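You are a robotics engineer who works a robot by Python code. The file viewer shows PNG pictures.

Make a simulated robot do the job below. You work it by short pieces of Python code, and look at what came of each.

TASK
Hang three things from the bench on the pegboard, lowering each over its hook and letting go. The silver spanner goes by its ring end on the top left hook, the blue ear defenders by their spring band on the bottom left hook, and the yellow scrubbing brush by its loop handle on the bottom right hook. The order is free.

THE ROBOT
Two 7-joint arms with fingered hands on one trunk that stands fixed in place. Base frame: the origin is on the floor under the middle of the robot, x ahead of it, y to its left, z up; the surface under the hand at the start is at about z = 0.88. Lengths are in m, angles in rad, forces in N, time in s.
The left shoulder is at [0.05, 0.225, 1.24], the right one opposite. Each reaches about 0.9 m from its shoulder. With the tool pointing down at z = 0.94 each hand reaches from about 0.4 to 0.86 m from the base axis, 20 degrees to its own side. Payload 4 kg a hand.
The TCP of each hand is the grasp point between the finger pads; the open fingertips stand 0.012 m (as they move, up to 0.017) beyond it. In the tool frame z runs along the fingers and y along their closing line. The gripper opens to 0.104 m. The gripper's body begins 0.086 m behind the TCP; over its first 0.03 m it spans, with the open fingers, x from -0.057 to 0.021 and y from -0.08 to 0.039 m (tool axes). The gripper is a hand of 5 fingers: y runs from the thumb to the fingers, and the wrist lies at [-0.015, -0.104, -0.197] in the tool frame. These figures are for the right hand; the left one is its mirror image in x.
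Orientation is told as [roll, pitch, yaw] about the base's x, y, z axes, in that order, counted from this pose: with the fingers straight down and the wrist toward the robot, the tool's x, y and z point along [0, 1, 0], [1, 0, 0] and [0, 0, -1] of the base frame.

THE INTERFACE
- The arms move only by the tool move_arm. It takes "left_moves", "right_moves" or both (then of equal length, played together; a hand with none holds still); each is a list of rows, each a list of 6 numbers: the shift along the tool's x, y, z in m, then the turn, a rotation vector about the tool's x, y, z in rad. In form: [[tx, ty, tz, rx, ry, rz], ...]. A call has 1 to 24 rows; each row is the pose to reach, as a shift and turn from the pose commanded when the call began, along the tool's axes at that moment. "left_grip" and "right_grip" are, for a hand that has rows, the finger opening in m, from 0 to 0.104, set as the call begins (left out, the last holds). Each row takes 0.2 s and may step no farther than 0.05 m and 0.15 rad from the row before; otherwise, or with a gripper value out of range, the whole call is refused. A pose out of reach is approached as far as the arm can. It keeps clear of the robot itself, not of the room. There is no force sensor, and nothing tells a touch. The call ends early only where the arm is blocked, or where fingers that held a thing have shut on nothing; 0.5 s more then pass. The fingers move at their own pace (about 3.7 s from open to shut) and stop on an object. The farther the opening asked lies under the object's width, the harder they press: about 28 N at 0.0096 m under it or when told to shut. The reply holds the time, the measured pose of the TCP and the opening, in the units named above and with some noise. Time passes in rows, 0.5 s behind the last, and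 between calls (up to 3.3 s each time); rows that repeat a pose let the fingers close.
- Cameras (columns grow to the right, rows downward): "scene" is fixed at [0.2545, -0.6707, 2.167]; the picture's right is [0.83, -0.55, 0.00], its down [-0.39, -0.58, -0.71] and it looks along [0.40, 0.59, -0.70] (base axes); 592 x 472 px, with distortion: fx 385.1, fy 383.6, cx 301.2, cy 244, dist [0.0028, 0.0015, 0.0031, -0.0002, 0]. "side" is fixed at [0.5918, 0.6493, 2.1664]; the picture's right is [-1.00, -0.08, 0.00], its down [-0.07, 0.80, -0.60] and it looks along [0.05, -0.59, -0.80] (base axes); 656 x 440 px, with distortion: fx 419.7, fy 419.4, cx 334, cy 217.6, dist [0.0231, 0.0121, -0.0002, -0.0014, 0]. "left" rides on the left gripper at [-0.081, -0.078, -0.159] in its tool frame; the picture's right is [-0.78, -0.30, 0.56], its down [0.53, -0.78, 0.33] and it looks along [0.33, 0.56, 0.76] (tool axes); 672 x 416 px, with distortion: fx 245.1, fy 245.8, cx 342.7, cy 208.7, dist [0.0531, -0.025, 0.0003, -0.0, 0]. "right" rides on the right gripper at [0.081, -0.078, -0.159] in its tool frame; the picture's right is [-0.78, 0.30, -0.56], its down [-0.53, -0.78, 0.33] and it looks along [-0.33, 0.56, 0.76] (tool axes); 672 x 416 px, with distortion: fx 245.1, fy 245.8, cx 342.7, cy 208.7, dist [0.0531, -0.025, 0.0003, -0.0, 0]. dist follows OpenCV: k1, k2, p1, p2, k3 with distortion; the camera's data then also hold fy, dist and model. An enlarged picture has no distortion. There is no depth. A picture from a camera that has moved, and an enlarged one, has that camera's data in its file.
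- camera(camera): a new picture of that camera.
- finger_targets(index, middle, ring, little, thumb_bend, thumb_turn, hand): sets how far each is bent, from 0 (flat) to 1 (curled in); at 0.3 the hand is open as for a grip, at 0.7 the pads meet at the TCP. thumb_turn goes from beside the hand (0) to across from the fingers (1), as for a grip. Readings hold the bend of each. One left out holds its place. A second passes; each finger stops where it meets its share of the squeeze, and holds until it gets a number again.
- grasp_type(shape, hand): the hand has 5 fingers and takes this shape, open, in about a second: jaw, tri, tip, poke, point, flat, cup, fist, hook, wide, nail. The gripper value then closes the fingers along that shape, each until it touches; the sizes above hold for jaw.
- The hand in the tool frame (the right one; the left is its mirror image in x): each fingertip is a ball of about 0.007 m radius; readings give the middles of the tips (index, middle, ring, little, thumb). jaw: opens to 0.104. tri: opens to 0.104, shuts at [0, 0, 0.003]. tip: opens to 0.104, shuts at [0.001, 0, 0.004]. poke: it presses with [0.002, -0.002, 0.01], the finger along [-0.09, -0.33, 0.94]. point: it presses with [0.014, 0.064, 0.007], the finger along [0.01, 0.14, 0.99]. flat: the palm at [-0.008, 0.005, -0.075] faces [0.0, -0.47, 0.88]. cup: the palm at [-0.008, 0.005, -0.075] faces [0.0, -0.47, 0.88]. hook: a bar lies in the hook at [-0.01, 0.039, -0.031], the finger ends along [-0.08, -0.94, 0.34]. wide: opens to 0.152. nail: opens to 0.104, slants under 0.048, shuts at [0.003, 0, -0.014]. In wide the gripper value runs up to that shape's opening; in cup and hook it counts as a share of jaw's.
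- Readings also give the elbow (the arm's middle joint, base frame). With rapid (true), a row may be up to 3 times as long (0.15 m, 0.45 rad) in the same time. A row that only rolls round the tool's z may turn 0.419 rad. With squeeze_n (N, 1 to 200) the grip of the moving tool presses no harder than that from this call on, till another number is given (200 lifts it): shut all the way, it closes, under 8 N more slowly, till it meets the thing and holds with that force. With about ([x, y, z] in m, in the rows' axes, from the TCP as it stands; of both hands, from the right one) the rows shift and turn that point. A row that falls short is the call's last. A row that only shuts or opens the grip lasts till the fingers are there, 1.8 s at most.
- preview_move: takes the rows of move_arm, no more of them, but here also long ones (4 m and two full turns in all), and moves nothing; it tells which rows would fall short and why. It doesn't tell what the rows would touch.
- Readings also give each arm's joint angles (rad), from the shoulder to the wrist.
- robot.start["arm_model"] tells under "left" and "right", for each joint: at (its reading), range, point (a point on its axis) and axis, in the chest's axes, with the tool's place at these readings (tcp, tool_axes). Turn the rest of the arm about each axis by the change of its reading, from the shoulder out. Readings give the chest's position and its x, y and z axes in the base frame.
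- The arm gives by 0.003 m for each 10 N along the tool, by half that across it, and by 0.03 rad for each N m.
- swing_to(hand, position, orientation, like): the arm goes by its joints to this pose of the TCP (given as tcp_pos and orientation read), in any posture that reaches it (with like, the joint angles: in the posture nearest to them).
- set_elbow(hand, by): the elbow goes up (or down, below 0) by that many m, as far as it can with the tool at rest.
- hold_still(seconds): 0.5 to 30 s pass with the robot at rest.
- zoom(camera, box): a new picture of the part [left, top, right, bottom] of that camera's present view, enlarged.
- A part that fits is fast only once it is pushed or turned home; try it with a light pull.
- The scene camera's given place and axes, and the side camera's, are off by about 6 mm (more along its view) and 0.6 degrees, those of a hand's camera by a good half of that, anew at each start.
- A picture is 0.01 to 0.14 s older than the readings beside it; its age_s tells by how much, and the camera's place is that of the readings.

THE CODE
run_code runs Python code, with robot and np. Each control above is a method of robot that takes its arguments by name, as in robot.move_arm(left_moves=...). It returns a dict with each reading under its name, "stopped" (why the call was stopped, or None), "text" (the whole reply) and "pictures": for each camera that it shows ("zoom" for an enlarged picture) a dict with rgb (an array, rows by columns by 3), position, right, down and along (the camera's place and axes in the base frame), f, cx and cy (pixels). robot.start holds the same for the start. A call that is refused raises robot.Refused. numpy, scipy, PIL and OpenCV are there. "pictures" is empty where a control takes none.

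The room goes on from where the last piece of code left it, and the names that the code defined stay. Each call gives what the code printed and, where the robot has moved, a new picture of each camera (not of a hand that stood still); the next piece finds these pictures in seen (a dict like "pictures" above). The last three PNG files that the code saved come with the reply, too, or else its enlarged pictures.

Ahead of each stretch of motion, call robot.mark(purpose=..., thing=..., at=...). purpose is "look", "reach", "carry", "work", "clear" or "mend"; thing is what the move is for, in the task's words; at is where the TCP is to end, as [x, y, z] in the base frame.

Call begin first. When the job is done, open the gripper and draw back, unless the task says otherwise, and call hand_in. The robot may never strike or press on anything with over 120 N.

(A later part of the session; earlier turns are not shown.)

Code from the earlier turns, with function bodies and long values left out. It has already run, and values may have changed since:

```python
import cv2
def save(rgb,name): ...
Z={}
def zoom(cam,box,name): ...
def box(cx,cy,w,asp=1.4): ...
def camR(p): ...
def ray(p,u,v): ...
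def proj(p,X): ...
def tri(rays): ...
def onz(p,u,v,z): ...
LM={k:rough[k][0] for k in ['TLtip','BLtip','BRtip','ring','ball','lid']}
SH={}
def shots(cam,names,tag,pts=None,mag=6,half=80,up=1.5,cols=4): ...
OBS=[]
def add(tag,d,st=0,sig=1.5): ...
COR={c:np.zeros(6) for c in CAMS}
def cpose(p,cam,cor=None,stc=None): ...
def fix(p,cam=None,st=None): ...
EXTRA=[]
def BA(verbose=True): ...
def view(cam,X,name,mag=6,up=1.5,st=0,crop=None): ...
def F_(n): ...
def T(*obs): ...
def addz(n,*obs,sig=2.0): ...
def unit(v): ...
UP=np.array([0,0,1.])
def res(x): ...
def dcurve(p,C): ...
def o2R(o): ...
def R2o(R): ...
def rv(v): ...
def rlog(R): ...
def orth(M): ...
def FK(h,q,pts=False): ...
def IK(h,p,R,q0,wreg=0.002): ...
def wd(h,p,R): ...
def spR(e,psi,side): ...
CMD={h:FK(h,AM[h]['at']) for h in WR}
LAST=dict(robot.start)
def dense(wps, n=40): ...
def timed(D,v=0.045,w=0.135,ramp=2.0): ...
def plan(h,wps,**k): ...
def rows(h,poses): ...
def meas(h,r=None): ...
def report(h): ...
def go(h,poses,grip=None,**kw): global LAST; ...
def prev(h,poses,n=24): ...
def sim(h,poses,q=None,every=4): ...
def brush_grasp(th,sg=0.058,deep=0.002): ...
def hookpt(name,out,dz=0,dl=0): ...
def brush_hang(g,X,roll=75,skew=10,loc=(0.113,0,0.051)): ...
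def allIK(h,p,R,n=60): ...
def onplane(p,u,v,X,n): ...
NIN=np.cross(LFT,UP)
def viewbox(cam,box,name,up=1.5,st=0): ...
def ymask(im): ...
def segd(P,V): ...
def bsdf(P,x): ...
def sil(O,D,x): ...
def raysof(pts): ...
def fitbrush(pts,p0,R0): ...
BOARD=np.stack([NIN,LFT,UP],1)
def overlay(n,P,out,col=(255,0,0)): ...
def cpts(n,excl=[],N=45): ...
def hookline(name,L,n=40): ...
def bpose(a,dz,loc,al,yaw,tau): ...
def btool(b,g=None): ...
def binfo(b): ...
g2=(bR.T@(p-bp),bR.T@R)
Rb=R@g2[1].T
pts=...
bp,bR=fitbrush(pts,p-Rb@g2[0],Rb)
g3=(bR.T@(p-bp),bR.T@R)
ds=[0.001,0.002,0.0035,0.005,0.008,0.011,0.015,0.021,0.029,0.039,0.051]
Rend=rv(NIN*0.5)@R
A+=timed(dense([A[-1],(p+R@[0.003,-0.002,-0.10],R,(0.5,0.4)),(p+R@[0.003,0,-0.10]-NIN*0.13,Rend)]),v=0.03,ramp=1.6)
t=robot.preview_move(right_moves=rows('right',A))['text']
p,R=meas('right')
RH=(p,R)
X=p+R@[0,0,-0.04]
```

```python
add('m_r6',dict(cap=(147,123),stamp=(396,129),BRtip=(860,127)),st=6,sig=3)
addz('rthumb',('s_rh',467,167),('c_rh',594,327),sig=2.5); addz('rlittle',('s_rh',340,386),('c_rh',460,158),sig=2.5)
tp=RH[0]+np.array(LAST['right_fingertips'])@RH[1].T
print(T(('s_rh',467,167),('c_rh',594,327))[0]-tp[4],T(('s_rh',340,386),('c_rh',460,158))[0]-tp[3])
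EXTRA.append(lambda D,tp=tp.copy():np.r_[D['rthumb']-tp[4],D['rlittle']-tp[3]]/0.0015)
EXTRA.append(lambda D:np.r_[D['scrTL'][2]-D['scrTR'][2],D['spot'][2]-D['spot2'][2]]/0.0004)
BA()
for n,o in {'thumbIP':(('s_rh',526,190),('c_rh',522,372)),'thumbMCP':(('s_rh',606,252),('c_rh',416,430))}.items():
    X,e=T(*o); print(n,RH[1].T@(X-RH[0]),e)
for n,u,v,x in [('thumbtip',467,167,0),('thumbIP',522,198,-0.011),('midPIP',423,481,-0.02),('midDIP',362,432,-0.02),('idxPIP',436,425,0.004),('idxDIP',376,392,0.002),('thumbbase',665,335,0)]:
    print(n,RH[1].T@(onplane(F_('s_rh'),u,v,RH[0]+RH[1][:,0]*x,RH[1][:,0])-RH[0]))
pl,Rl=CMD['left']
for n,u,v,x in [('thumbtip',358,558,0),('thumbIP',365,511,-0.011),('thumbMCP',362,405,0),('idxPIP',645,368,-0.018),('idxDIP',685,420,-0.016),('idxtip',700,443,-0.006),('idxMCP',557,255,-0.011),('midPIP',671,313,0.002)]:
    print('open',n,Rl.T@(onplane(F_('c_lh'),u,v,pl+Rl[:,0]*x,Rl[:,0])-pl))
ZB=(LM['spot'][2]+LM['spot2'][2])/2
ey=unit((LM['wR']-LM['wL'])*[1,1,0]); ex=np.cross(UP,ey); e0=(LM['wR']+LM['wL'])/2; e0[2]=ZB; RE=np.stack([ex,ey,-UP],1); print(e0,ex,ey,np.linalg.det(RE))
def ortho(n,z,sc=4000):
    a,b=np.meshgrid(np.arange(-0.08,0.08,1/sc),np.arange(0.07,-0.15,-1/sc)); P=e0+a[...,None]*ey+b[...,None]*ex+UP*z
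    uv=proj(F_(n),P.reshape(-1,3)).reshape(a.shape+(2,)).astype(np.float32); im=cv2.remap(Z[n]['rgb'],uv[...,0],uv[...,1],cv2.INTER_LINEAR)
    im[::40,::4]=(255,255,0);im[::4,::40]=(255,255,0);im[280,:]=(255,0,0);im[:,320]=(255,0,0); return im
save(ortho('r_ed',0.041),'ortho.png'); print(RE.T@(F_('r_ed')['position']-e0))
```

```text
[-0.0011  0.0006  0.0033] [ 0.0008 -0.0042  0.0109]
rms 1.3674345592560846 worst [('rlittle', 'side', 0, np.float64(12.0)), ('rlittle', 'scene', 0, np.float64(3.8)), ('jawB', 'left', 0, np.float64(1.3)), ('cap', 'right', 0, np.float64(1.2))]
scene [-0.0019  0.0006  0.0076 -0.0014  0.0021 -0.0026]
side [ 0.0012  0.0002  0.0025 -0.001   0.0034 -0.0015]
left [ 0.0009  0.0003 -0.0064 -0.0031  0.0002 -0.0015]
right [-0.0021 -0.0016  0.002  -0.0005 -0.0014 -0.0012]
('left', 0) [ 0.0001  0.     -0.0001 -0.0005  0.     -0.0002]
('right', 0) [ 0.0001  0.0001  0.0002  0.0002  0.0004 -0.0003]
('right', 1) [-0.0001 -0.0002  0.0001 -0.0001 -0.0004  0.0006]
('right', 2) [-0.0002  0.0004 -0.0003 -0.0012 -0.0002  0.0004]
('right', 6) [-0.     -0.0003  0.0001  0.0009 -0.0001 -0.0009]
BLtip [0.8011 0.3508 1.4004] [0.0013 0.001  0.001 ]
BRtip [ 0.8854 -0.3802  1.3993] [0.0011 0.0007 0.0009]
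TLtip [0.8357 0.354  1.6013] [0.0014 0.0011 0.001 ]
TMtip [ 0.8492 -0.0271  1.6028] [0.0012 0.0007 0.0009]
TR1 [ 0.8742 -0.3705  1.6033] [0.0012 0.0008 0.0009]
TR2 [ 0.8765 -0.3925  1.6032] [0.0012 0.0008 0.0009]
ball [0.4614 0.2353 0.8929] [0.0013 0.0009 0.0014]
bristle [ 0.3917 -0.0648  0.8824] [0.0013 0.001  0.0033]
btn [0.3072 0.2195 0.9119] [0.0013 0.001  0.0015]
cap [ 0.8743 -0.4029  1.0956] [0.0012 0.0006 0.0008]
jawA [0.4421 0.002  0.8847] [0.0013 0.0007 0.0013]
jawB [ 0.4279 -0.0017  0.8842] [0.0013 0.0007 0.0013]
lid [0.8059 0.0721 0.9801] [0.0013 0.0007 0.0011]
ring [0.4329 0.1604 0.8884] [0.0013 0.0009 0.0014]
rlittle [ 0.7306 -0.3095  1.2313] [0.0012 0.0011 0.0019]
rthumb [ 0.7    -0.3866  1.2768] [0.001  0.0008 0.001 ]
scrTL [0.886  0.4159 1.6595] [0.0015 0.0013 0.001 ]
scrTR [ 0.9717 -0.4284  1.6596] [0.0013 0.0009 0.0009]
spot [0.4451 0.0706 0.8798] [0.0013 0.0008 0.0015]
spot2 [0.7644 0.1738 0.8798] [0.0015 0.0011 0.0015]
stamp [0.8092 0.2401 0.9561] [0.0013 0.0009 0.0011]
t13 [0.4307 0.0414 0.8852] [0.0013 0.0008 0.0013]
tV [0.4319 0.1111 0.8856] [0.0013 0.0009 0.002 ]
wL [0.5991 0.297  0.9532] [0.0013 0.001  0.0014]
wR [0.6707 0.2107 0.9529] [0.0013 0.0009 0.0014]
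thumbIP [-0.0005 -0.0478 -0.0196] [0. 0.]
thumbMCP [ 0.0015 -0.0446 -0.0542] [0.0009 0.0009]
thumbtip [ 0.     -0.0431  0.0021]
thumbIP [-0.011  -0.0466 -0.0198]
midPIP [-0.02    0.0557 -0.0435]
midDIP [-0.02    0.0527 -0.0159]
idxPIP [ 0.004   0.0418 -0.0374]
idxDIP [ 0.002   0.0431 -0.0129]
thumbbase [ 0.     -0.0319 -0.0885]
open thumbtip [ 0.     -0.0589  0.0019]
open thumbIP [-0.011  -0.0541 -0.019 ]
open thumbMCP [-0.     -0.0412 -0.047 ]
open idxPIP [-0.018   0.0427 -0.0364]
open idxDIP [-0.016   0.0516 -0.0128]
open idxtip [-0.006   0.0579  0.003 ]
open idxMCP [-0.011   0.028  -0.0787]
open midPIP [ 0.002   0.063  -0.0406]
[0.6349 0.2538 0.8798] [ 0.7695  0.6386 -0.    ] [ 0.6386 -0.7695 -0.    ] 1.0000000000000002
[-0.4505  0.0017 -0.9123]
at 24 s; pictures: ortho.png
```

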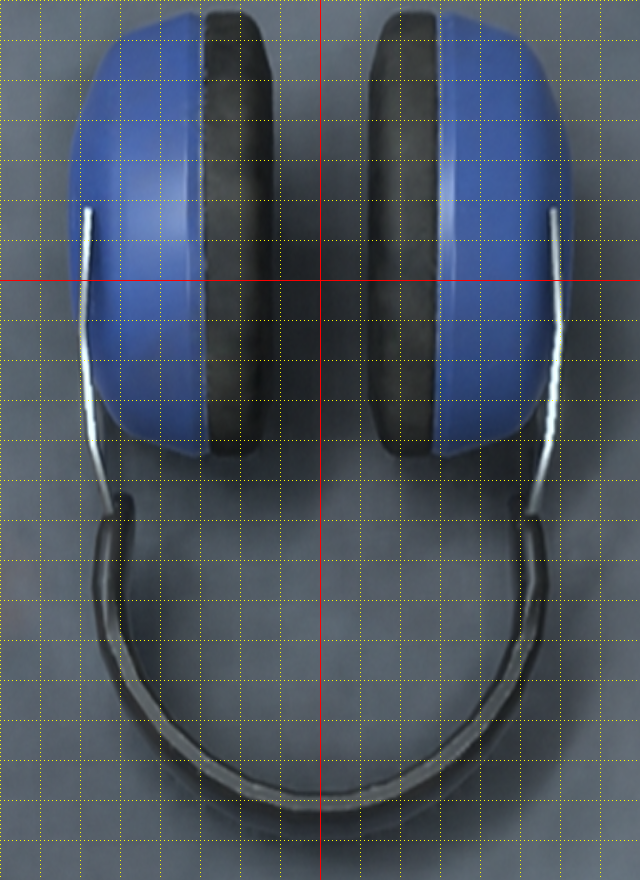

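```python
OBS[:]=[o for o in OBS if o[0]!='rlittle']; EXTRA[0]=lambda D,t=tp[4].copy():(D['rthumb']-t)/0.0015
BA(False); ZB=(LM['spot'][2]+LM['spot2'][2])/2
LFT=unit((LM['scrTL']-LM['scrTR'])*[1,1,0]); NIN=np.cross(LFT,UP);BOARD=np.stack([NIN,LFT,UP],1)
def edframe():
    global ex,ey,e0,RE,EC,RED
    ey=unit((LM['wR']-LM['wL'])*[1,1,0]); ex=np.cross(UP,ey); e0=(LM['wR']+LM['wL'])/2; e0[2]=ZB; RE=np.stack([ex,ey,-UP],1)
    EC=e0+ex*0.009+UP*0.040; RED=RE@rv([0,np.radians(10),0])
edframe(); print(ZB,EC,RED[:,0])
RG=RE@rv([np.radians(8),0,0]); print(RG[:,1])
def edgrasp(): return (EC+ex*(-0.008)+ey*(0.012-0.0075-0.002)+UP*0.007-RG@np.array([0,-0.039,0.003]),RG)
GE=edgrasp(); print('finger tips',[RE.T@(GE[0]+RG@np.array(t)-EC) for t in[(-0.006,0.038,0.004),(0.011,0.038,0.004),(0.027,0.038,0),(0,-0.0445,-0.019),(0,-0.044,-0.053)]])
PE=(GE[0]+UP*0.065,RG)
A=plan('left',[(PE[0]+UP*0.10,RG,(0.3,0.9)),PE]); prev('left',A+[GE]); q=sim('left',A+[GE])
ge=(RED.T@(GE[0]-EC),RED.T@RG); print(ge)
apex=onz(F_('r_ed'),476,553,ZB+0.034); print('apex top edge',RED.T@(apex-EC))
REH=np.stack([-UP,LFT,NIN],1); print(np.linalg.det(REH))
def edhang(a,dz,ap=np.array([-0.131,0,0])): return LM['BLtip']+NIN*a+UP*dz+REH@(ge[0]-ap),REH@ge[1]
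A2=timed(dense([GE,(GE[0]+UP*0.12,RG,(0.6,0.3)),edhang(-0.05,0.012)])); prev('left',A+[GE]+A2+[edhang(0.03,0.01),edhang(0.03,-0.016)]); qh=sim('left',A2+[edhang(0.03,0.01),edhang(0.03,-0.016)],q)
```

```text
rms 0.46831339747412387 worst [('jawB', 'left', 0, np.float64(1.3)), ('lid', 'left', 0, np.float64(1.1)), ('cap', 'right', 0, np.float64(1.0)), ('ball', 'scene', 0, np.float64(1.0))]
0.8802671970989657 [0.6416 0.2594 0.9203] [0.7577 0.6291 0.1736]
[ 0.6326 -0.7619 -0.1392]
finger tips [array([-0.014 ,  0.0786,  0.0047]), array([0.003 , 0.0786, 0.0047]), array([0.019 , 0.0792, 0.0007]), array([-0.008 ,  0.0001, -0.0296]), array([-0.008 ,  0.0053, -0.0632])]
19 rows; every row is in reach
left fingertips at the last pose, as now bent (base frame): [[0.694, 0.175, 0.914], [0.707, 0.185, 0.913], [0.722, 0.194, 0.916], [0.733, 0.204, 0.936], [0.625, 0.267, 0.931]]
0 [ 2.86  0.48 -1.84  0.92  1.95 -1.98  0.51] e 0.0 wd 0.627 elbow [0.14 0.37 1.55]
4 [ 2.66  0.74 -1.83  1.4   1.97 -1.66  0.49] e 0.0 wd 0.546 elbow [0.18 0.45 1.48]
8 [ 2.37  0.84 -1.87  1.55  1.93 -1.35  0.25] e 0.0 wd 0.513 elbow [0.23 0.47 1.41]
12 [ 2.02  0.79 -1.89  1.43  1.94 -1.11 -0.14] e 0.0 wd 0.54 elbow [0.29 0.46 1.35]
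16 [ 1.71  0.69 -1.89  1.23  1.97 -0.93 -0.46] e 0.0 wd 0.579 elbow [0.33 0.43 1.27]
18 [ 1.57  0.66 -1.9   1.18  1.95 -0.8  -0.51] e 0.0 wd 0.588 elbow [0.34 0.42 1.23]
(array([-0.0071,  0.0415, -0.0059]), array([[ 0.9848, -0.0242, -0.172 ],
       [ 0.    ,  0.9903, -0.1392],
       [ 0.1736,  0.1371,  0.9752]]))
apex top edge [-0.1357 -0.0009 -0.0178]
0.9999999999999999
45 rows; every row is in reach
left fingertips at the last pose, as now bent (base frame): [[0.825, 0.452, 1.269], [0.829, 0.453, 1.252], [0.828, 0.455, 1.235], [0.811, 0.453, 1.217], [0.82, 0.335, 1.26]]
0 [ 1.6   0.67 -1.9   1.19  1.95 -0.83 -0.5 ] e 0.0 wd 0.585 elbow [0.34 0.43 1.24]
4 [ 1.74  0.86 -1.82  1.34  2.03 -0.77 -0.31] e 0.0 wd 0.559 elbow [0.29 0.48 1.28]
8 [ 1.73  1.05 -1.8   1.49  2.04 -0.39 -0.03] e 0.0 wd 0.526 elbow [0.24 0.52 1.27]
12 [ 2.08  1.06 -2.35  1.64  2.31  0.23  0.19] e 0.0 wd 0.494 elbow [0.22 0.52 1.32]
16 [ 2.07  1.04 -2.36  1.72  2.69  0.71  0.19] e 0.0 wd 0.474 elbow [0.22 0.52 1.32]
20 [ 1.39  1.01 -1.4   1.7   2.86  1.07 -0.08] e 0.0002 wd 0.48 elbow [0.25 0.51 1.21]
24 [ 1.36  0.69 -1.2   1.22  2.82  1.08 -0.02] e 0.0 wd 0.58 elbow [0.33 0.43 1.19]
25 [ 1.32  0.69 -1.21  1.22  2.78  1.08  0.04] e 0.0 wd 0.581 elbow [0.33 0.43 1.18]
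at 24 s; pictures: scene, side
```

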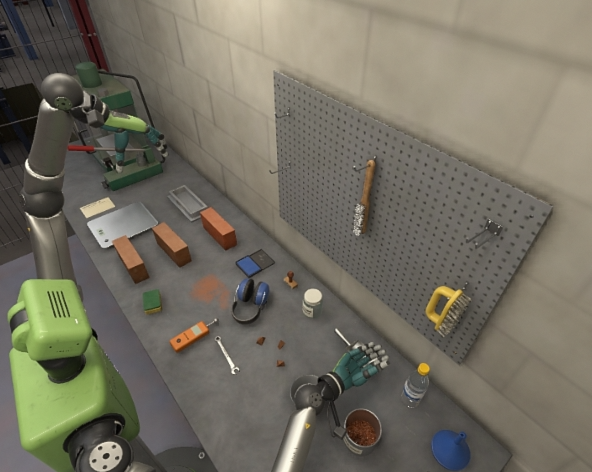

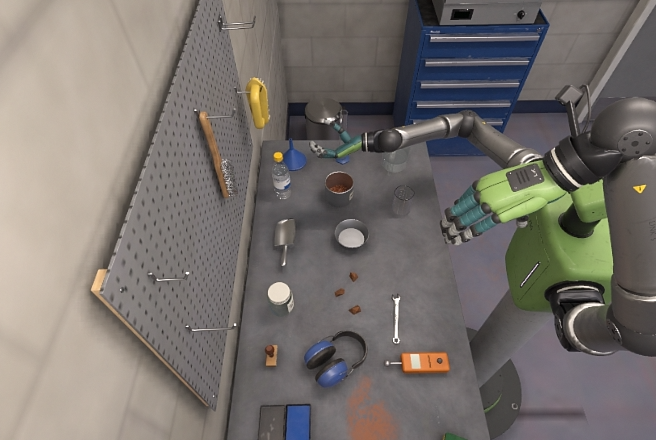

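```python
def edgrasp(): return (EC+ex*(-0.008)+ey*0.0021+UP*0.007-RG@np.array([0,-0.037,0.003]),RG)
GE=edgrasp(); PE=(GE[0]+UP*0.06,RG)
A=plan('left',[(PE[0]+UP*0.10,RG,(0.3,0.9)),PE],ramp=3)
robot.mark(purpose='reach',thing='blue ear defenders',at=GE[0].tolist())
go('left',A,grip=0.058)
view('scene',EC+UP*0.04,'c_ed1');view('side',EC+UP*0.04,'s_ed1')
shots('left',['wL','wR','lid','stamp','cap','ring','jawA','jawB','t13','ball','spot','spot2'],'m_l1')
```

```text
t 28.0 stopped None tcp [0.6596 0.2242 0.9866] err mm [-0.8574  0.0478  1.5114] rot err [ 0.0036 -0.0022  0.0043] gap 0.0576 
 q [1.67, 0.689, -1.885, 1.234, 1.944, -0.894, -0.454] elbow [0.3331, 0.4341, 1.2616] bend [0.48, 0.48, 0.47, 0.48, 0.48, 1.0] 
 tips [[-0.0059, 0.0361, 0.0047], [0.0112, 0.0366, 0.0033], [0.0272, 0.0366, 0.0001], [0.0423, 0.0382, -0.0123], [0.0001, -0.0367, 0.003]]
at 28 s; pictures: scene, left, side, c_ed1.png, s_ed1.png, m_l1.png
```

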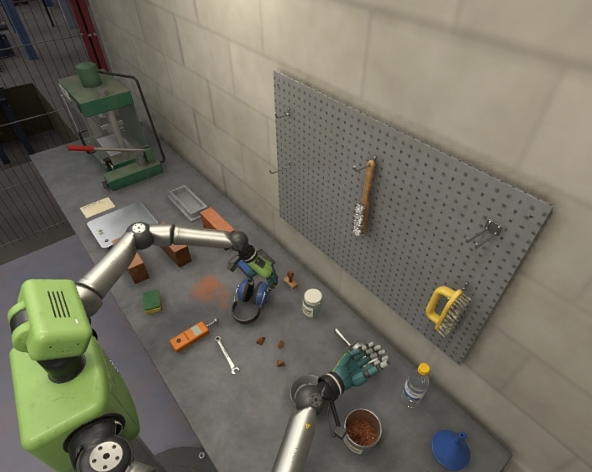

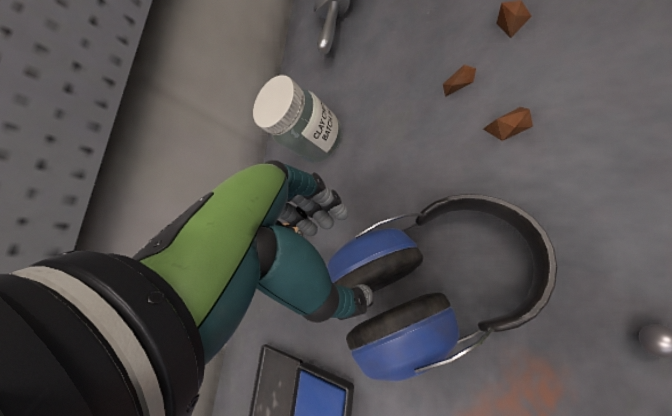

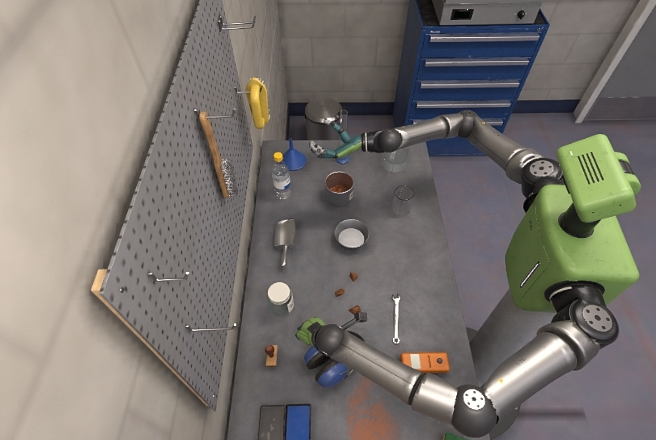

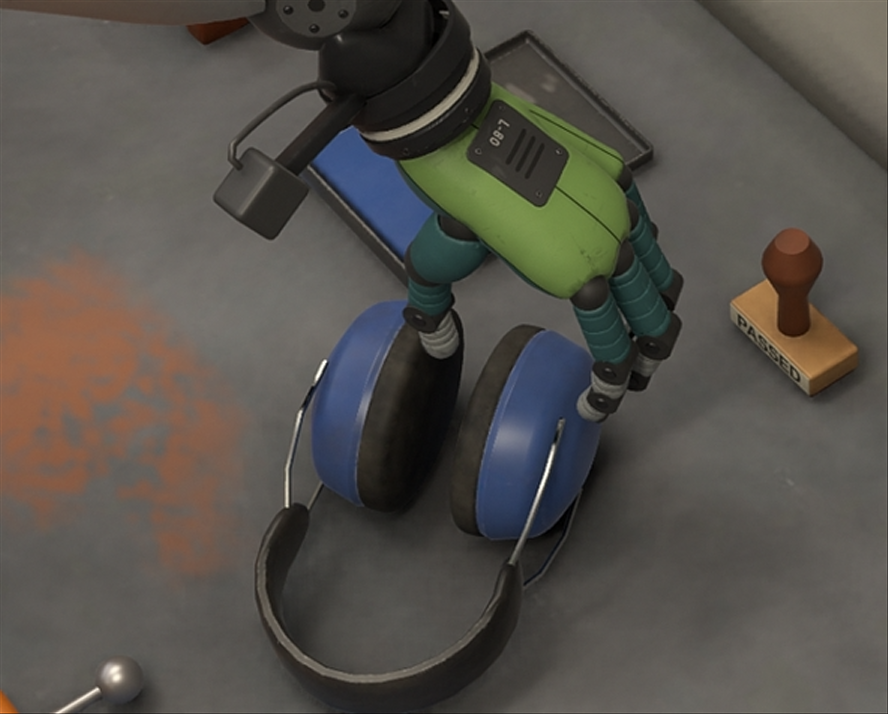

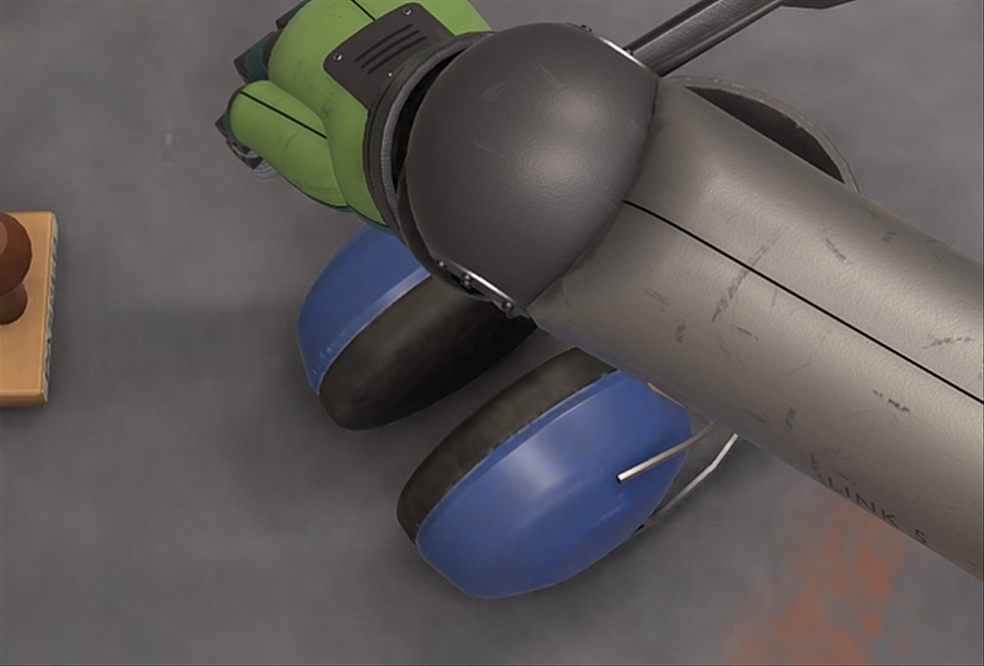

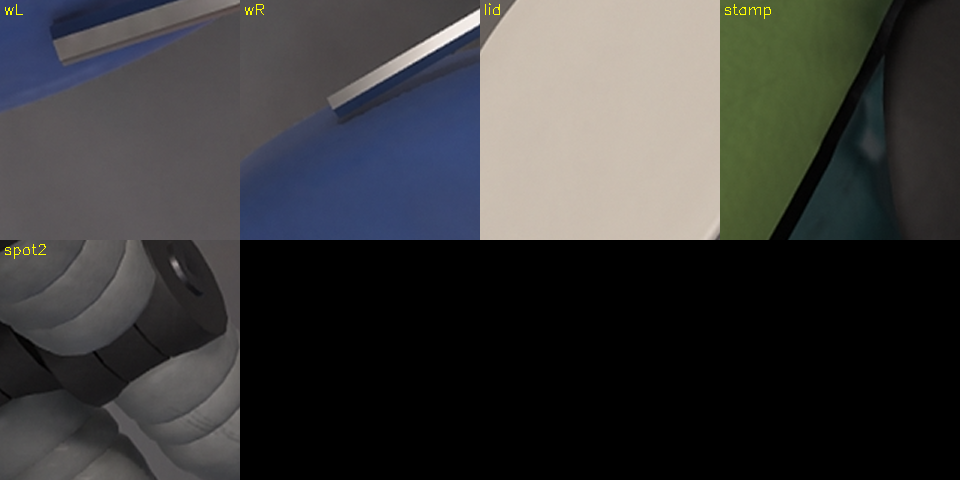

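```python
view('left',LM['lid'],'l_lid1',mag=4,st=1,up=1)
p,R=meas('left'); tl=p+np.array(LAST['left_fingertips'])@R.T
view('left',tl[4],'l_th1',mag=5,st=1,up=1)
viewbox('left',[560,300,672,370],'l_ball1',st=1,up=1)
print(proj(F_('c_ed1'),tl),proj(F_('l_th1'),tl[4]),proj(F_('l_lid1'),LM['lid']),proj(F_('l_ball1'),LM['ball']))
for n in('wL','wR'): print(n,proj(fix(SH[('m_l1',n)]),LM[n]))
```

```text
[[592.0583 403.493 ]
 [606.7619 372.2242]
 [619.679  340.4318]
 [636.977  298.845 ]
 [439.4374 338.8817]] [339.4693 211.6351] [336.6296 208.3142] [580.9232 232.7583]
wL [76.8289 50.304 ]
wR [344.9353 103.2242]
at 28 s; pictures: l_lid1.png, l_th1.png, l_ball1.png
```

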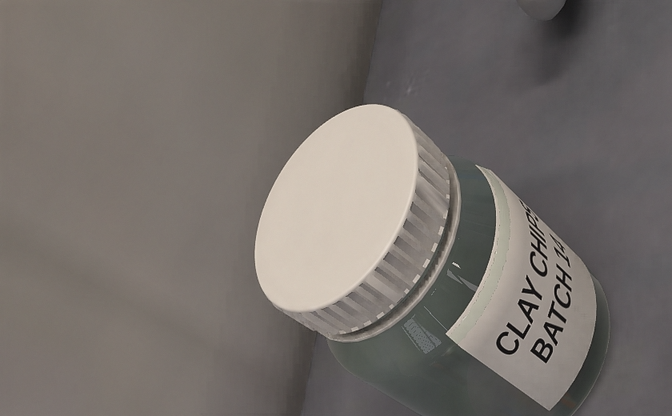

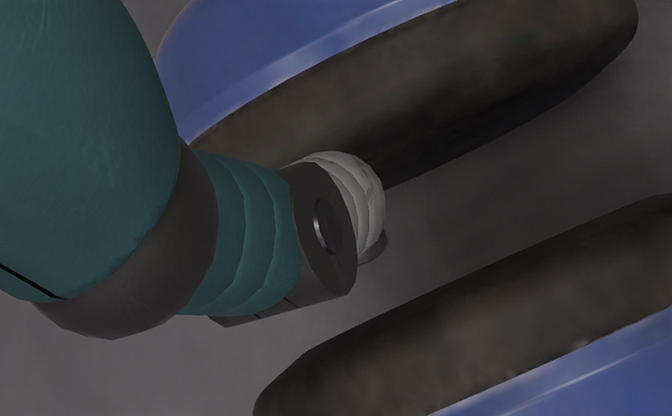

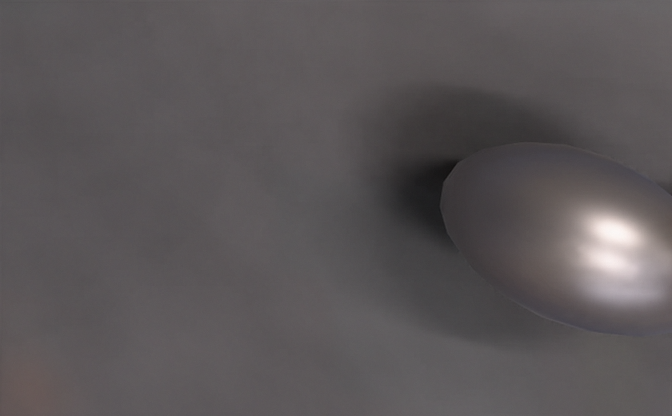

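```python
add('m_l1',dict(wL=(64,44),wR=(338,108)),st=1,sig=8)
addz('lid',('l_lid1',334,207),sig=3); addz('ball',('l_ball1',575,236),sig=8)
addz('lthumb1',('l_th1',334,203),sig=4); addz('lthumb1',('c_ed1',441,342),sig=2)
EXTRA.append(lambda D,t=tl[4].copy():(D['lthumb1']-t)/0.0012)
BA(False); ZB=(LM['spot'][2]+LM['spot2'][2])/2; edframe(); print(COR['left'],ZB,EC,RE.T@(LM['lthumb1']-EC),RE.T@(tl[4]-EC))
GE=edgrasp(); print(RE.T@(GE[0]-CMD['left'][0]))
A=plan('left',[GE],v=0.012)
if go('left',A):
    go('left',[GE],grip=0.043)
    view('scene',EC+UP*0.02,'c_ed2');viewbox('left',[250,150,620,416],'l_ed2',st=2)
```

```text
rms 0.4666931138644063 worst [('jawB', 'left', 0, np.float64(1.3)), ('lid', 'left', 0, np.float64(1.1)), ('cap', 'right', 0, np.float64(0.9)), ('ball', 'scene', 0, np.float64(0.9))]
[ 0.0016  0.0003 -0.0071 -0.0031 -0.0004 -0.0018] 0.880431380208569 [0.6417 0.2595 0.9204] [-0.0092  0.0027 -0.068 ] [-0.0089  0.0018 -0.0684]
[0.0002 0.     0.0598]
t 29.7 stopped None tcp [0.6589 0.2243 0.926 ] err mm [-1.6813  0.0526  0.7472] rot err [ 0.0036 -0.0022  0.0043] gap 0.0576 
 q [1.573, 0.665, -1.906, 1.189, 1.943, -0.799, -0.497] elbow [0.3367, 0.4253, 1.2312] bend [0.48, 0.48, 0.47, 0.48, 0.48, 1.0] 
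 tips [[-0.0059, 0.0361, 0.0047], [0.0112, 0.0366, 0.0033], [0.0272, 0.0366, 0.0001], [0.0423, 0.0382, -0.0123], [0.0001, -0.0367, 0.003]]
t 31.0 stopped None tcp [0.659  0.2242 0.9263] err mm [-1.5813 -0.0474  1.0472] rot err [ 0.0028 -0.0028  0.0043] gap 0.0447 
 q [1.573, 0.665, -1.906, 1.19, 1.943, -0.799, -0.499] elbow [0.3367, 0.4253, 1.2312] bend [0.52, 0.52, 0.53, 0.57, 0.55, 1.0] 
 tips [[-0.0063, 0.0297, 0.0041], [0.011, 0.0305, 0.0049], [0.0274, 0.0283, 0.0001], [0.0428, 0.0262, -0.0113], [-0.0004, -0.0308, 0.0028]]
at 31 s; pictures: scene, left, side, c_ed2.png, l_ed2.png
```

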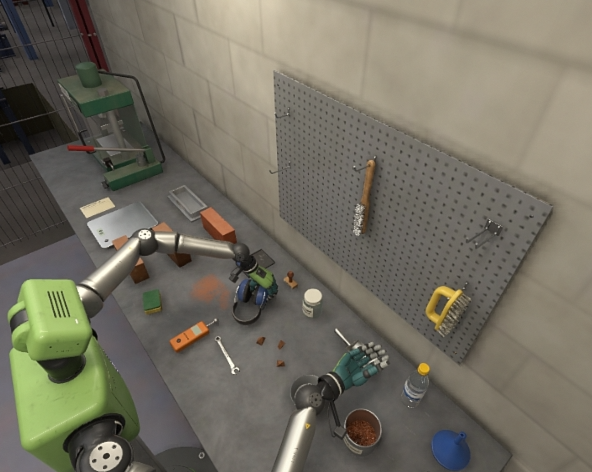

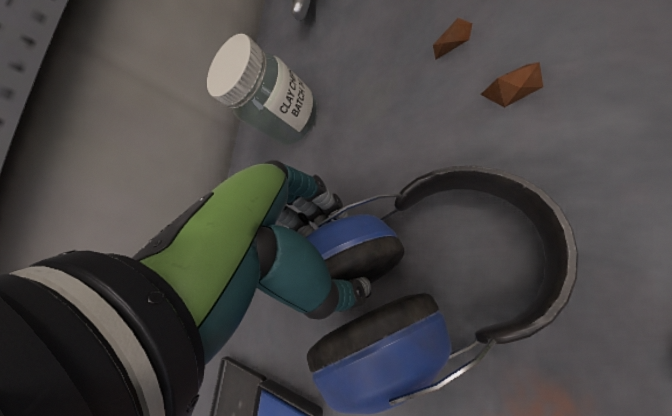

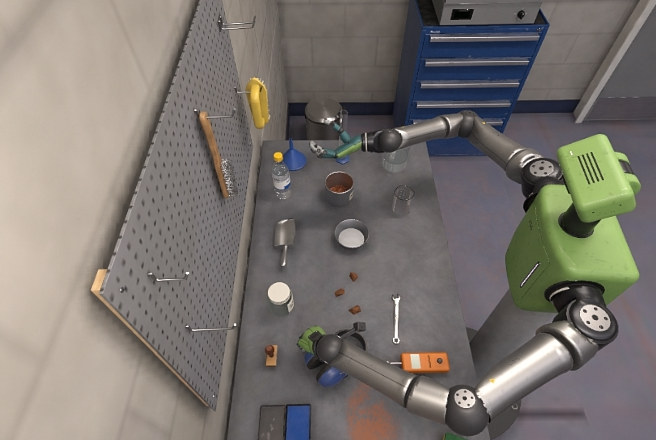

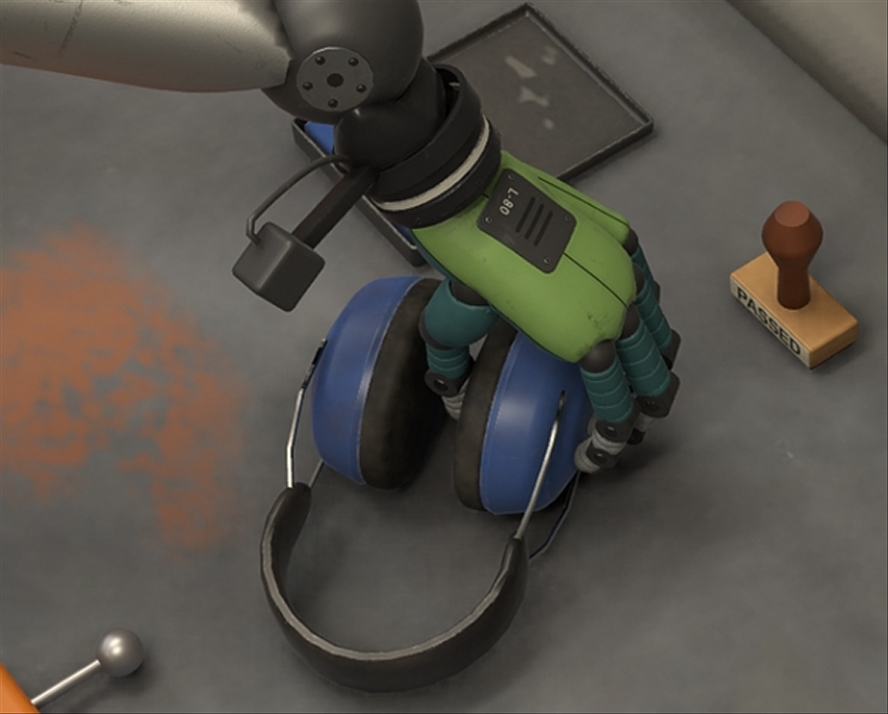

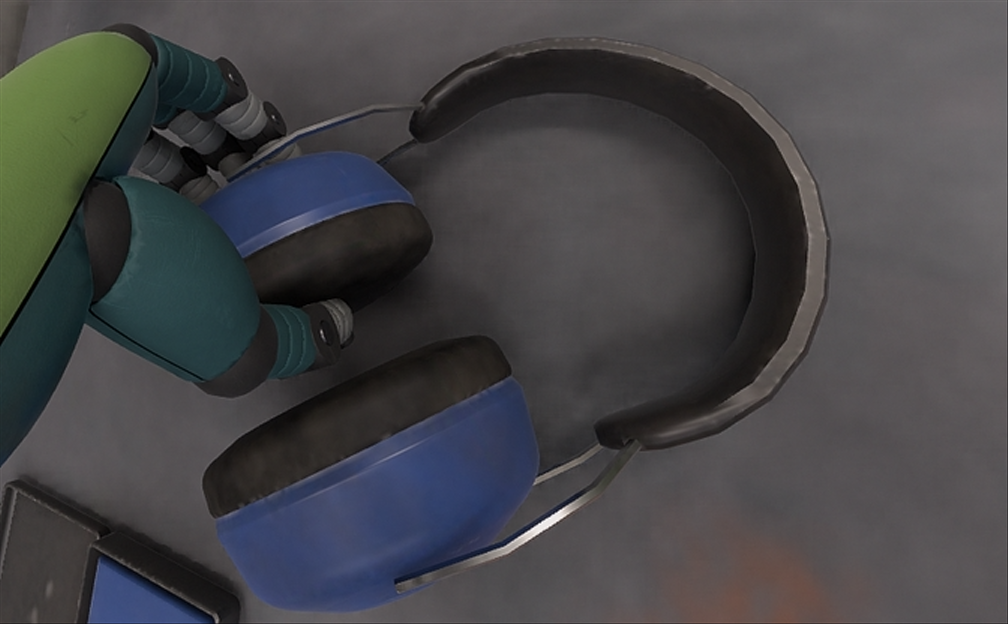

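```python
p,R=meas('left'); ge=(RED.T@(p-EC),RED.T@R)
sd=unit((LM['ring']-LM['t13'])*[1,1,0]); RS=np.stack([-sd,np.cross(-UP,-sd),-UP],1); print(R2o(RS))
GS=(np.r_[(LM['ring']-sd*0.10)[:2],ZB-0.005],RS)
print('ed hang');allIK('left',*edhang(0.03,-0.016),n=40)
print('spanner pick');allIK('left',*GS,n=50)
print('spanner above');allIK('left',GS[0]+UP*0.08,RS,n=50)
Rh=spR(42,-38,-1);print('spanner hook');allIK('left',LM['TLtip']-Rh@[-0.103,0,-0.01],Rh,n=30);
```

```text
[0.     0.     3.1237]
ed hang
   [ 0.93  0.27 -0.18  1.23 -0.81 -0.77  2.57] elbow [0.33 0.31 1.05] margin 0.43
   [ 0.98 -0.12  0.4   1.23 -1.01 -0.44  2.13] elbow [0.35 0.19 1.06] margin 0.28
   [ 1.16  0.61 -0.89  1.23 -0.49 -1.03  3.  ] elbow [0.33 0.41 1.13] margin 0.0
   [ 1.23 -0.4   1.04  1.23 -0.49 -0.12  1.03] elbow [0.36 0.1  1.14] margin 0.0
   [ 1.45  0.71 -1.44  1.23 -0.26 -1.13 -3.  ] elbow [0.33 0.44 1.21] margin 0.0
   [ 1.85  0.63 -2.18  1.23  0.06 -1.16 -2.63] elbow [0.33 0.42 1.31] margin 0.37
   [ 1.99 -0.25  2.5   1.23  0.89 -0.67 -1.55] elbow [0.37 0.15 1.36] margin 0.07
   [ 0.94  0.3  -0.24  1.23  2.36  0.8  -0.53] elbow [0.33 0.33 1.06] margin 0.5
   [ 1.06 -0.26  0.66  1.23  2.14  0.29 -1.27] elbow [0.36 0.15 1.09] margin 0.15
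   [ 1.13  0.59 -0.82  1.23  2.62  1.01 -0.18] elbow [0.33 0.41 1.12] margin 0.24
   [ 1.22 -0.39  1.01  1.23  2.56  0.13 -2.  ] elbow [0.36 0.11 1.14] margin 0.01
   [ 1.42  0.71 -1.39  1.23  2.86  1.12  0.12] elbow [0.33 0.44 1.2 ] margin 0.0
spanner pick
   [ 1.29  0.34 -1.64  1.41  1.89 -1.68 -2.08] elbow [0.37 0.32 1.14] margin 0.32
   [ 0.97  0.29 -1.16  1.41 -1.61  2.01  1.11] elbow [0.34 0.31 1.05] margin 0.0
   [ 1.19  0.34 -1.5   1.41 -1.35  1.77  1.08] elbow [0.36 0.32 1.12] margin 0.23
   [ 1.42  0.32 -1.85  1.41 -1.09  1.56  1.  ] elbow [0.38 0.32 1.18] margin 0.45
   [ 1.72  0.15 -2.33  1.41 -0.66  1.29  0.78] elbow [0.4  0.26 1.28] margin 0.24
spanner above
   [ 1.15  0.33 -1.22  1.5   1.77 -2.01 -1.91] elbow [0.36 0.32 1.11] margin 0.0
   [ 1.36  0.37 -1.53  1.5   1.97 -1.8  -1.97] elbow [0.38 0.33 1.17] margin 0.2
   [ 1.79  0.25 -2.16  1.5   2.43 -1.43 -2.24] elbow [0.39 0.3  1.31] margin 0.41
   [ 1.15  0.33 -1.22  1.5  -1.37  2.01  1.23] elbow [0.36 0.32 1.11] margin 0.0
   [ 1.47  0.37 -1.68  1.5  -1.07  1.71  1.12] elbow [0.38 0.33 1.2 ] margin 0.3
   [ 1.75  0.28 -2.09  1.5  -0.77  1.47  0.94] elbow [0.39 0.3  1.29] margin 0.47
   [ 1.94  0.13 -2.41  1.5  -0.47  1.32  0.73] elbow [0.38 0.26 1.35] margin 0.16
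spanner hook
   [ 1.9   0.23 -0.3   0.57 -0.24 -1.23  1.02] elbow [0.37 0.3  1.37] margin 0.53
   [ 1.91  0.05  0.34  0.57 -0.81 -1.14  0.84] elbow [0.37 0.25 1.37] margin 0.45
   [ 1.95 -0.03  0.66  0.57 -1.11 -1.06  0.78] elbow [0.37 0.23 1.38] margin 0.38
   [ 2.03 -0.1   1.06  0.57 -1.48 -0.95  0.75] elbow [0.36 0.21 1.41] margin 0.3
   [ 2.09  0.41 -1.29  0.57  0.59 -1.19  1.3 ] elbow [0.33 0.35 1.41] margin 0.53
   [ 2.27  0.4  -1.95  0.57  1.12 -1.06  1.43] elbow [0.31 0.34 1.45] margin 0.53
   [ 2.4   0.3  -2.55  0.56  1.66 -0.9   1.46] elbow [0.29 0.32 1.48] margin 0.01
   [ 1.89  0.17 -0.08  0.57  2.71  1.21 -2.19] elbow [0.37 0.28 1.37] margin 0.15
   [ 1.99 -0.07  0.86  0.57  1.86  1.01 -2.38] elbow [0.36 0.22 1.39] margin 0.34
   [ 2.28  0.4  -1.97  0.57 -2.    1.05 -1.71] elbow [0.31 0.34 1.45] margin 0.53
   [ 2.36 -0.06  2.31  0.57  0.25  0.67 -2.13] elbow [0.31 0.22 1.48] margin 0.25
at 31 s; pictures: none, as the robot has not moved
```

```python
E0=edhang(-0.055,0.012); w=rlog(E0[1]@RG.T); ang=np.linalg.norm(w); wl=w/ang*(ang-2*np.pi); print(np.degrees(ang),w/ang)
th=np.linspace(-1.7,1.7,15)
EDP=np.array([[-0.083-0.056*np.cos(t),0.056*np.sin(t),z] for t in th for z in(-0.017,0.017)]+[[0.052*np.cos(t),y,0.041*np.sin(t)] for t in np.linspace(0,6.28,12) for y in(-0.06,-0.012,0.012,0.06)])
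EDT=(EDP-ge[0])@ge[1]
Rk=lambda f: rv(wl*f)@RG
P1=GE[0]+[0,0,0.10]; P2=np.array([0.675,0.29,1.19])
A=plan('left',[(P1,Rk(0.04),(0.7,0.5)),(P2,Rk(0.5)),E0],v=0.035,w=0.14,ramp=3)
print(len(A)); q=sim('left',A+[edhang(0.03,0.01),edhang(0.03,-0.016)],every=3)
print([round((p+EDT@R.T)[:,2].min()-ZB,3) for p,R in A]); print([round(((p+EDT@R.T-LM['BLtip'])@NIN).max(),3) for p,R in A])
prev('left',A+[edhang(0.03,0.01),edhang(0.03,-0.016)])
```

```text
158.47430570245194 [-0.7185 -0.2996  0.6277]
29
0 [ 1.59  0.66 -1.9   1.19  1.95 -0.83 -0.51] e 0.0 wd 0.586 elbow [0.34 0.43 1.24]
3 [ 1.74  0.57 -1.91  1.1   1.96 -1.12 -0.6 ] e 0.0 wd 0.6 elbow [0.35 0.4  1.28]
6 [ 1.82  0.37 -1.97  0.88  1.92 -1.46 -0.87] e 0.0 wd 0.633 elbow [0.37 0.34 1.32]
9 [ 1.86  0.21 -2.07  0.72  1.82 -1.67 -1.16] e 0.0 wd 0.65 elbow [0.38 0.28 1.33]
12 [ 1.9   0.13 -2.2   0.73  1.68 -1.77 -1.42] e 0.0 wd 0.649 elbow [0.38 0.25 1.34]
15 [ 1.96  0.12 -2.33  0.91  1.52 -1.77 -1.62] e 0.0 wd 0.629 elbow [0.38 0.25 1.36]
18 [ 2.05  0.15 -2.47  1.15  1.33 -1.7  -1.78] e 0.0 wd 0.593 elbow [0.37 0.27 1.39]
21 [ 2.13  0.24 -2.57  1.38  1.03 -1.62 -1.94] e 0.0 wd 0.55 elbow [0.35 0.3  1.41]
24 [ 2.17  0.44 -2.56  1.56  0.59 -1.55 -2.18] e 0.0 wd 0.511 elbow [0.33 0.36 1.41]
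27 [ 2.21  0.63 -2.57  1.64  0.25 -1.36 -2.43] e 0.0 wd 0.494 elbow [0.29 0.42 1.4 ]
30 [ 2.    0.51 -2.52  1.23  0.23 -1.14 -2.43] e 0.0 wd 0.579 elbow [0.34 0.39 1.35]
[np.float64(0.007), np.float64(0.027), np.float64(0.055), np.float64(0.085), np.float64(0.108), np.float64(0.127), np.float64(0.144), np.float64(0.16), np.float64(0.176), np.float64(0.191), np.float64(0.206), np.float64(0.221), np.float64(0.234), np.float64(0.246), np.float64(0.256), np.float64(0.265), np.float64(0.273), np.float64(0.28), np.float64(0.285), np.float64(0.291), np.float64(0.297), np.float64(0.303), np.float64(0.31), np.float64(0.317), np.float64(0.325), np.float64(0.333), np.float64(0.341), np.float64(0.347), np.float64(0.35)]
[np.float64(-0.09), np.float64(-0.09), np.float64(-0.089), np.float64(-0.086), np.float64(-0.085), np.float64(-0.083), np.float64(-0.082), np.float64(-0.082), np.float64(-0.079), np.float64(-0.07), np.float64(-0.061), np.float64(-0.053), np.float64(-0.045), np.float64(-0.037), np.float64(-0.03), np.float64(-0.025), np.float64(-0.02), np.float64(-0.017), np.float64(-0.014), np.float64(-0.011), np.float64(-0.008), np.float64(-0.007), np.float64(-0.006), np.float64(-0.007), np.float64(-0.009), np.float64(-0.01), np.float64(-0.012), np.float64(-0.014), np.float64(-0.014)]
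31 rows; left hand would fall short: row 20 (row 20: the arm is stretched; short by 0.019 m and 4.73 rad; another posture of the arm reaches the last pose)
left fingertips at the last pose, as now bent (base frame): [[0.824, 0.421, 1.269], [0.826, 0.421, 1.252], [0.825, 0.42, 1.235], [0.816, 0.419, 1.218], [0.821, 0.36, 1.263]]
at 31 s; pictures: scene, side
```

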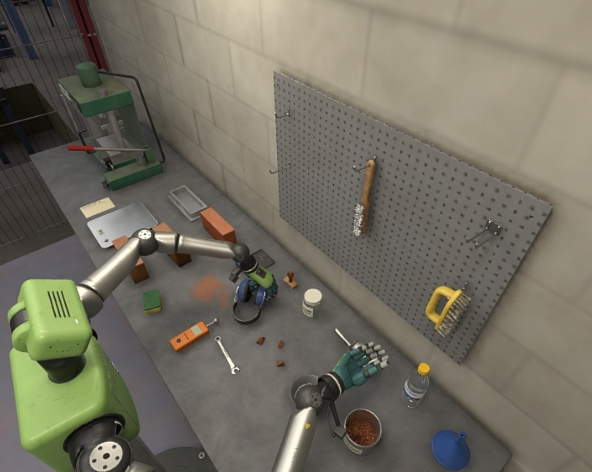

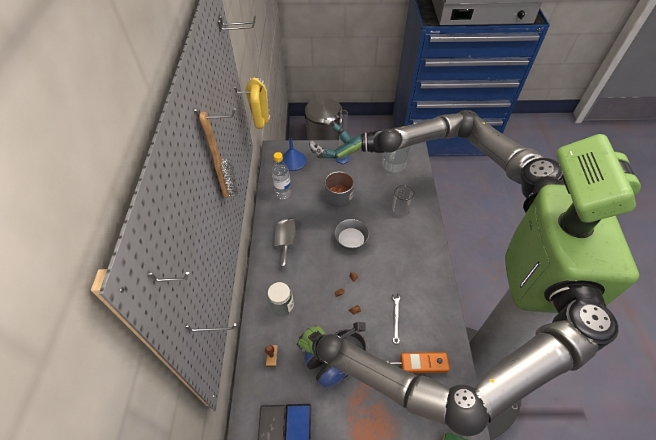

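```python
def rows(h,poses):
    p0,R0=CMD[h]; out=[]; last=np.zeros(3)
    for p,R in poses:
        r=rlog(R0.T@R); n=np.linalg.norm(r)
        if n>1e-6:
            alt=r/n*(n-2*np.pi)
            if np.linalg.norm(alt-last)<np.linalg.norm(r-last): r=alt
        last=r; out.append([float(x) for x in np.r_[R0.T@(p-p0),r]])
    return out
prev('left',A+[edhang(0.03,0.01),edhang(0.03,-0.016)])
M1=(GE[0]+[0,0.012,0.13],Rk(0.13))
A=plan('left',[(GE[0]+UP*0.07,Rk(0.01),(0.6,0.9)),M1],v=0.025,w=0.13,ramp=2.5)
print(len(A),[round((p+EDT@R.T)[:,2].min()-ZB,3) for p,R in A])
robot.mark(purpose='carry',thing='blue ear defenders',at=edhang(0.03,-0.016)[0].tolist())
go('left',A,grip=0.040)
viewbox('left',[250,150,620,416],'l_ed3',st=3)
```

```text
31 rows; every row is in reach
left fingertips at the last pose, as now bent (base frame): [[0.824, 0.421, 1.269], [0.826, 0.421, 1.252], [0.825, 0.42, 1.235], [0.816, 0.419, 1.218], [0.821, 0.36, 1.263]]
8 [np.float64(0.005), np.float64(0.021), np.float64(0.043), np.float64(0.066), np.float64(0.087), np.float64(0.107), np.float64(0.118), np.float64(0.124)]
t 33.1 stopped None tcp [0.6613 0.2376 1.056 ] err mm [0.7187 1.3526 0.7472] rot err [-0.002   0.0049 -0.0011] gap 0.0447 
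 q [1.792, 0.476, -1.92, 0.991, 1.939, -1.33, -0.726] elbow [0.3626, 0.3679, 1.3032] bend [0.52, 0.52, 0.53, 0.57, 0.54, 1.0] 
 tips [[-0.0063, 0.0297, 0.0041], [0.011, 0.0305, 0.0049], [0.0274, 0.0296, -0.0001], [0.0428, 0.0262, -0.0113], [-0.0003, -0.0321, 0.0028]]
at 33 s; pictures: scene, left, side, l_ed3.png
```

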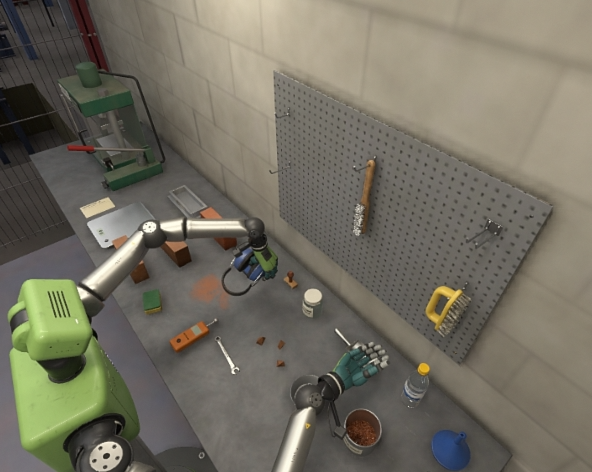

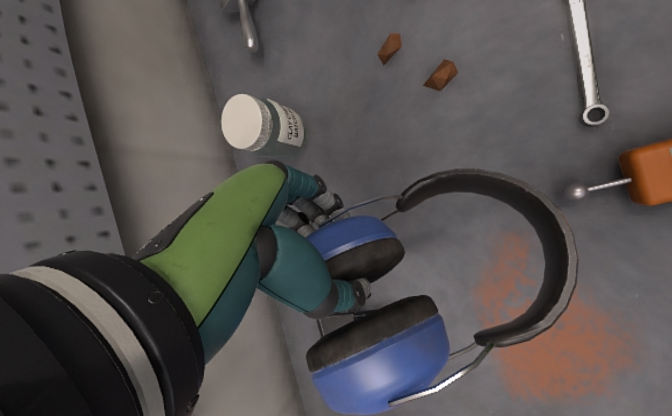

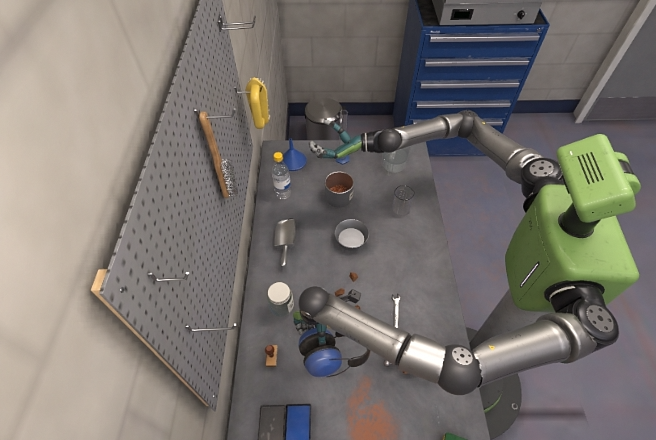

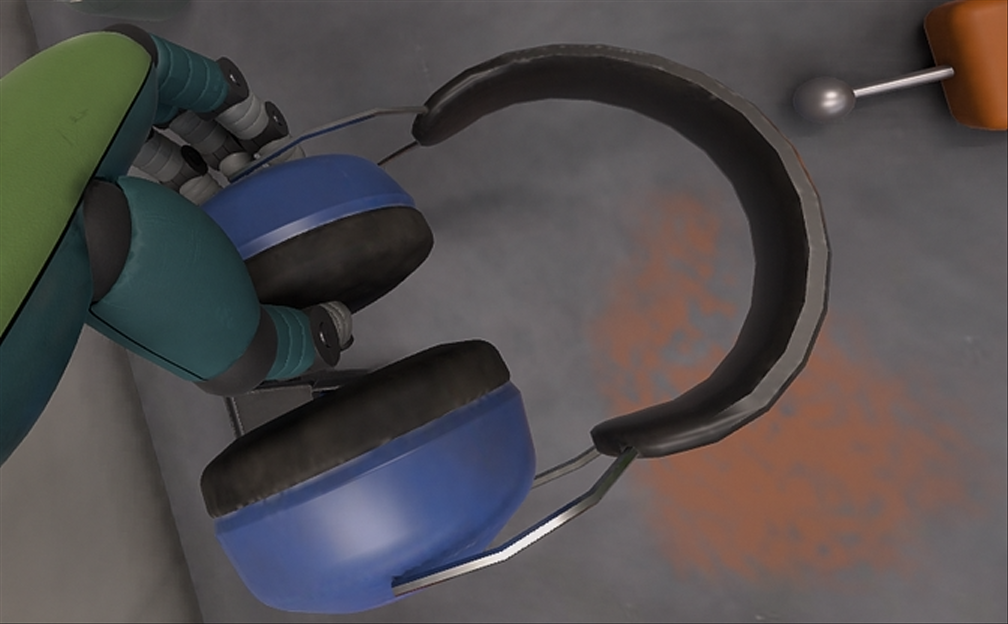

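```python
shots('left',['ring','ball','t13','tV','spot'],'m_l3',half=110,up=1.2,cols=4)
view('left',LM['lid'],'l_lid3',mag=4,st=3,up=1)
A=plan('left',[(np.array([0.675,0.30,1.20]),Rk(0.55)),E0],v=0.035,w=0.142,ramp=3)
t=robot.preview_move(left_moves=rows('left',A))['text']; print(len(A),t); print(max(((p+EDT@R.T-LM['BLtip'])@NIN).max() for p,R in A))
if 'every row' in t:
    go('left',A)
    viewbox('left',[250,150,620,416],'l_ed4',st=4)
```

```text
Traceback (most recent call last):
  File "code46", line 5, in <module>
    t=robot.preview_move(left_moves=rows('left',A))['text']; print(len(A),t); print(max(((p+EDT@R.T-LM['BLtip'])@NIN).max() for p,R in A))
      ~~~~~~~~~~~~~~~~~~^^^^^^^^^^^^^^^^^^^^^^^^^^^
Refused: the rows must be a list of 1 to 24 entries
at 33 s; pictures: m_l3.png, l_lid3.png
```

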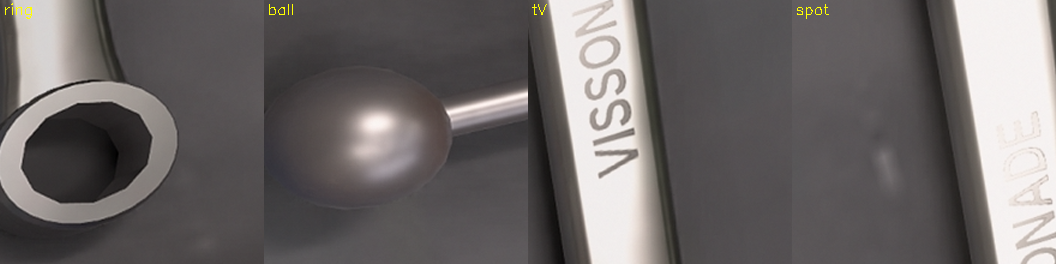

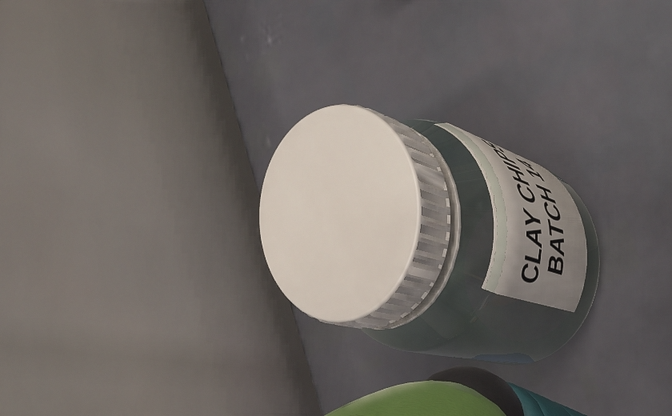

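```python
add('m_l3',dict(ring=(86,153),ball=(354,137),spot=(885,168)),st=3,sig=3); addz('lid',('l_lid3',336,213),sig=3)
A=plan('left',[(np.array([0.675,0.30,1.20]),Rk(0.55)),E0],v=0.04,w=0.145,ramp=2.6); print(len(A))
t=robot.preview_move(left_moves=rows('left',A))['text']; print(t); print(max(((p+EDT@R.T-LM['BLtip'])@NIN).max() for p,R in A))
if 'every row' in t:
    go('left',A)
    viewbox('left',[250,150,620,416],'l_ed4',st=4)
    X=LM['BLtip']-NIN*0.04-UP*0.06
    view('scene',X,'c_ed4',mag=5);view('side',X,'s_ed4',mag=4)
```

```text
24
every row is in reach
left fingertips at the last pose, as now bent (base frame): [[0.739, 0.412, 1.297], [0.742, 0.412, 1.281], [0.741, 0.413, 1.263], [0.731, 0.41, 1.246], [0.737, 0.35, 1.29]]
-0.008923454913700168
t 38.4 stopped None tcp [0.7341 0.3801 1.2893] err mm [-0.845  -2.0929 -0.7746] rot err [ 0.0002  0.0023 -0.0025] gap 0.0453 
 q [2.101, 0.763, -2.356, 1.642, 0.117, -1.349, -2.608] elbow [0.2838, 0.4548, 1.3622] bend [0.53, 0.52, 0.53, 0.57, 0.55, 1.0] 
 tips [[-0.0063, 0.0297, 0.0041], [0.011, 0.0305, 0.0049], [0.0268, 0.0301, -0.0002], [0.0428, 0.0262, -0.0113], [0.001, -0.031, 0.0027]]
at 38 s; pictures: scene, left, side, l_ed4.png, c_ed4.png, s_ed4.png
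```

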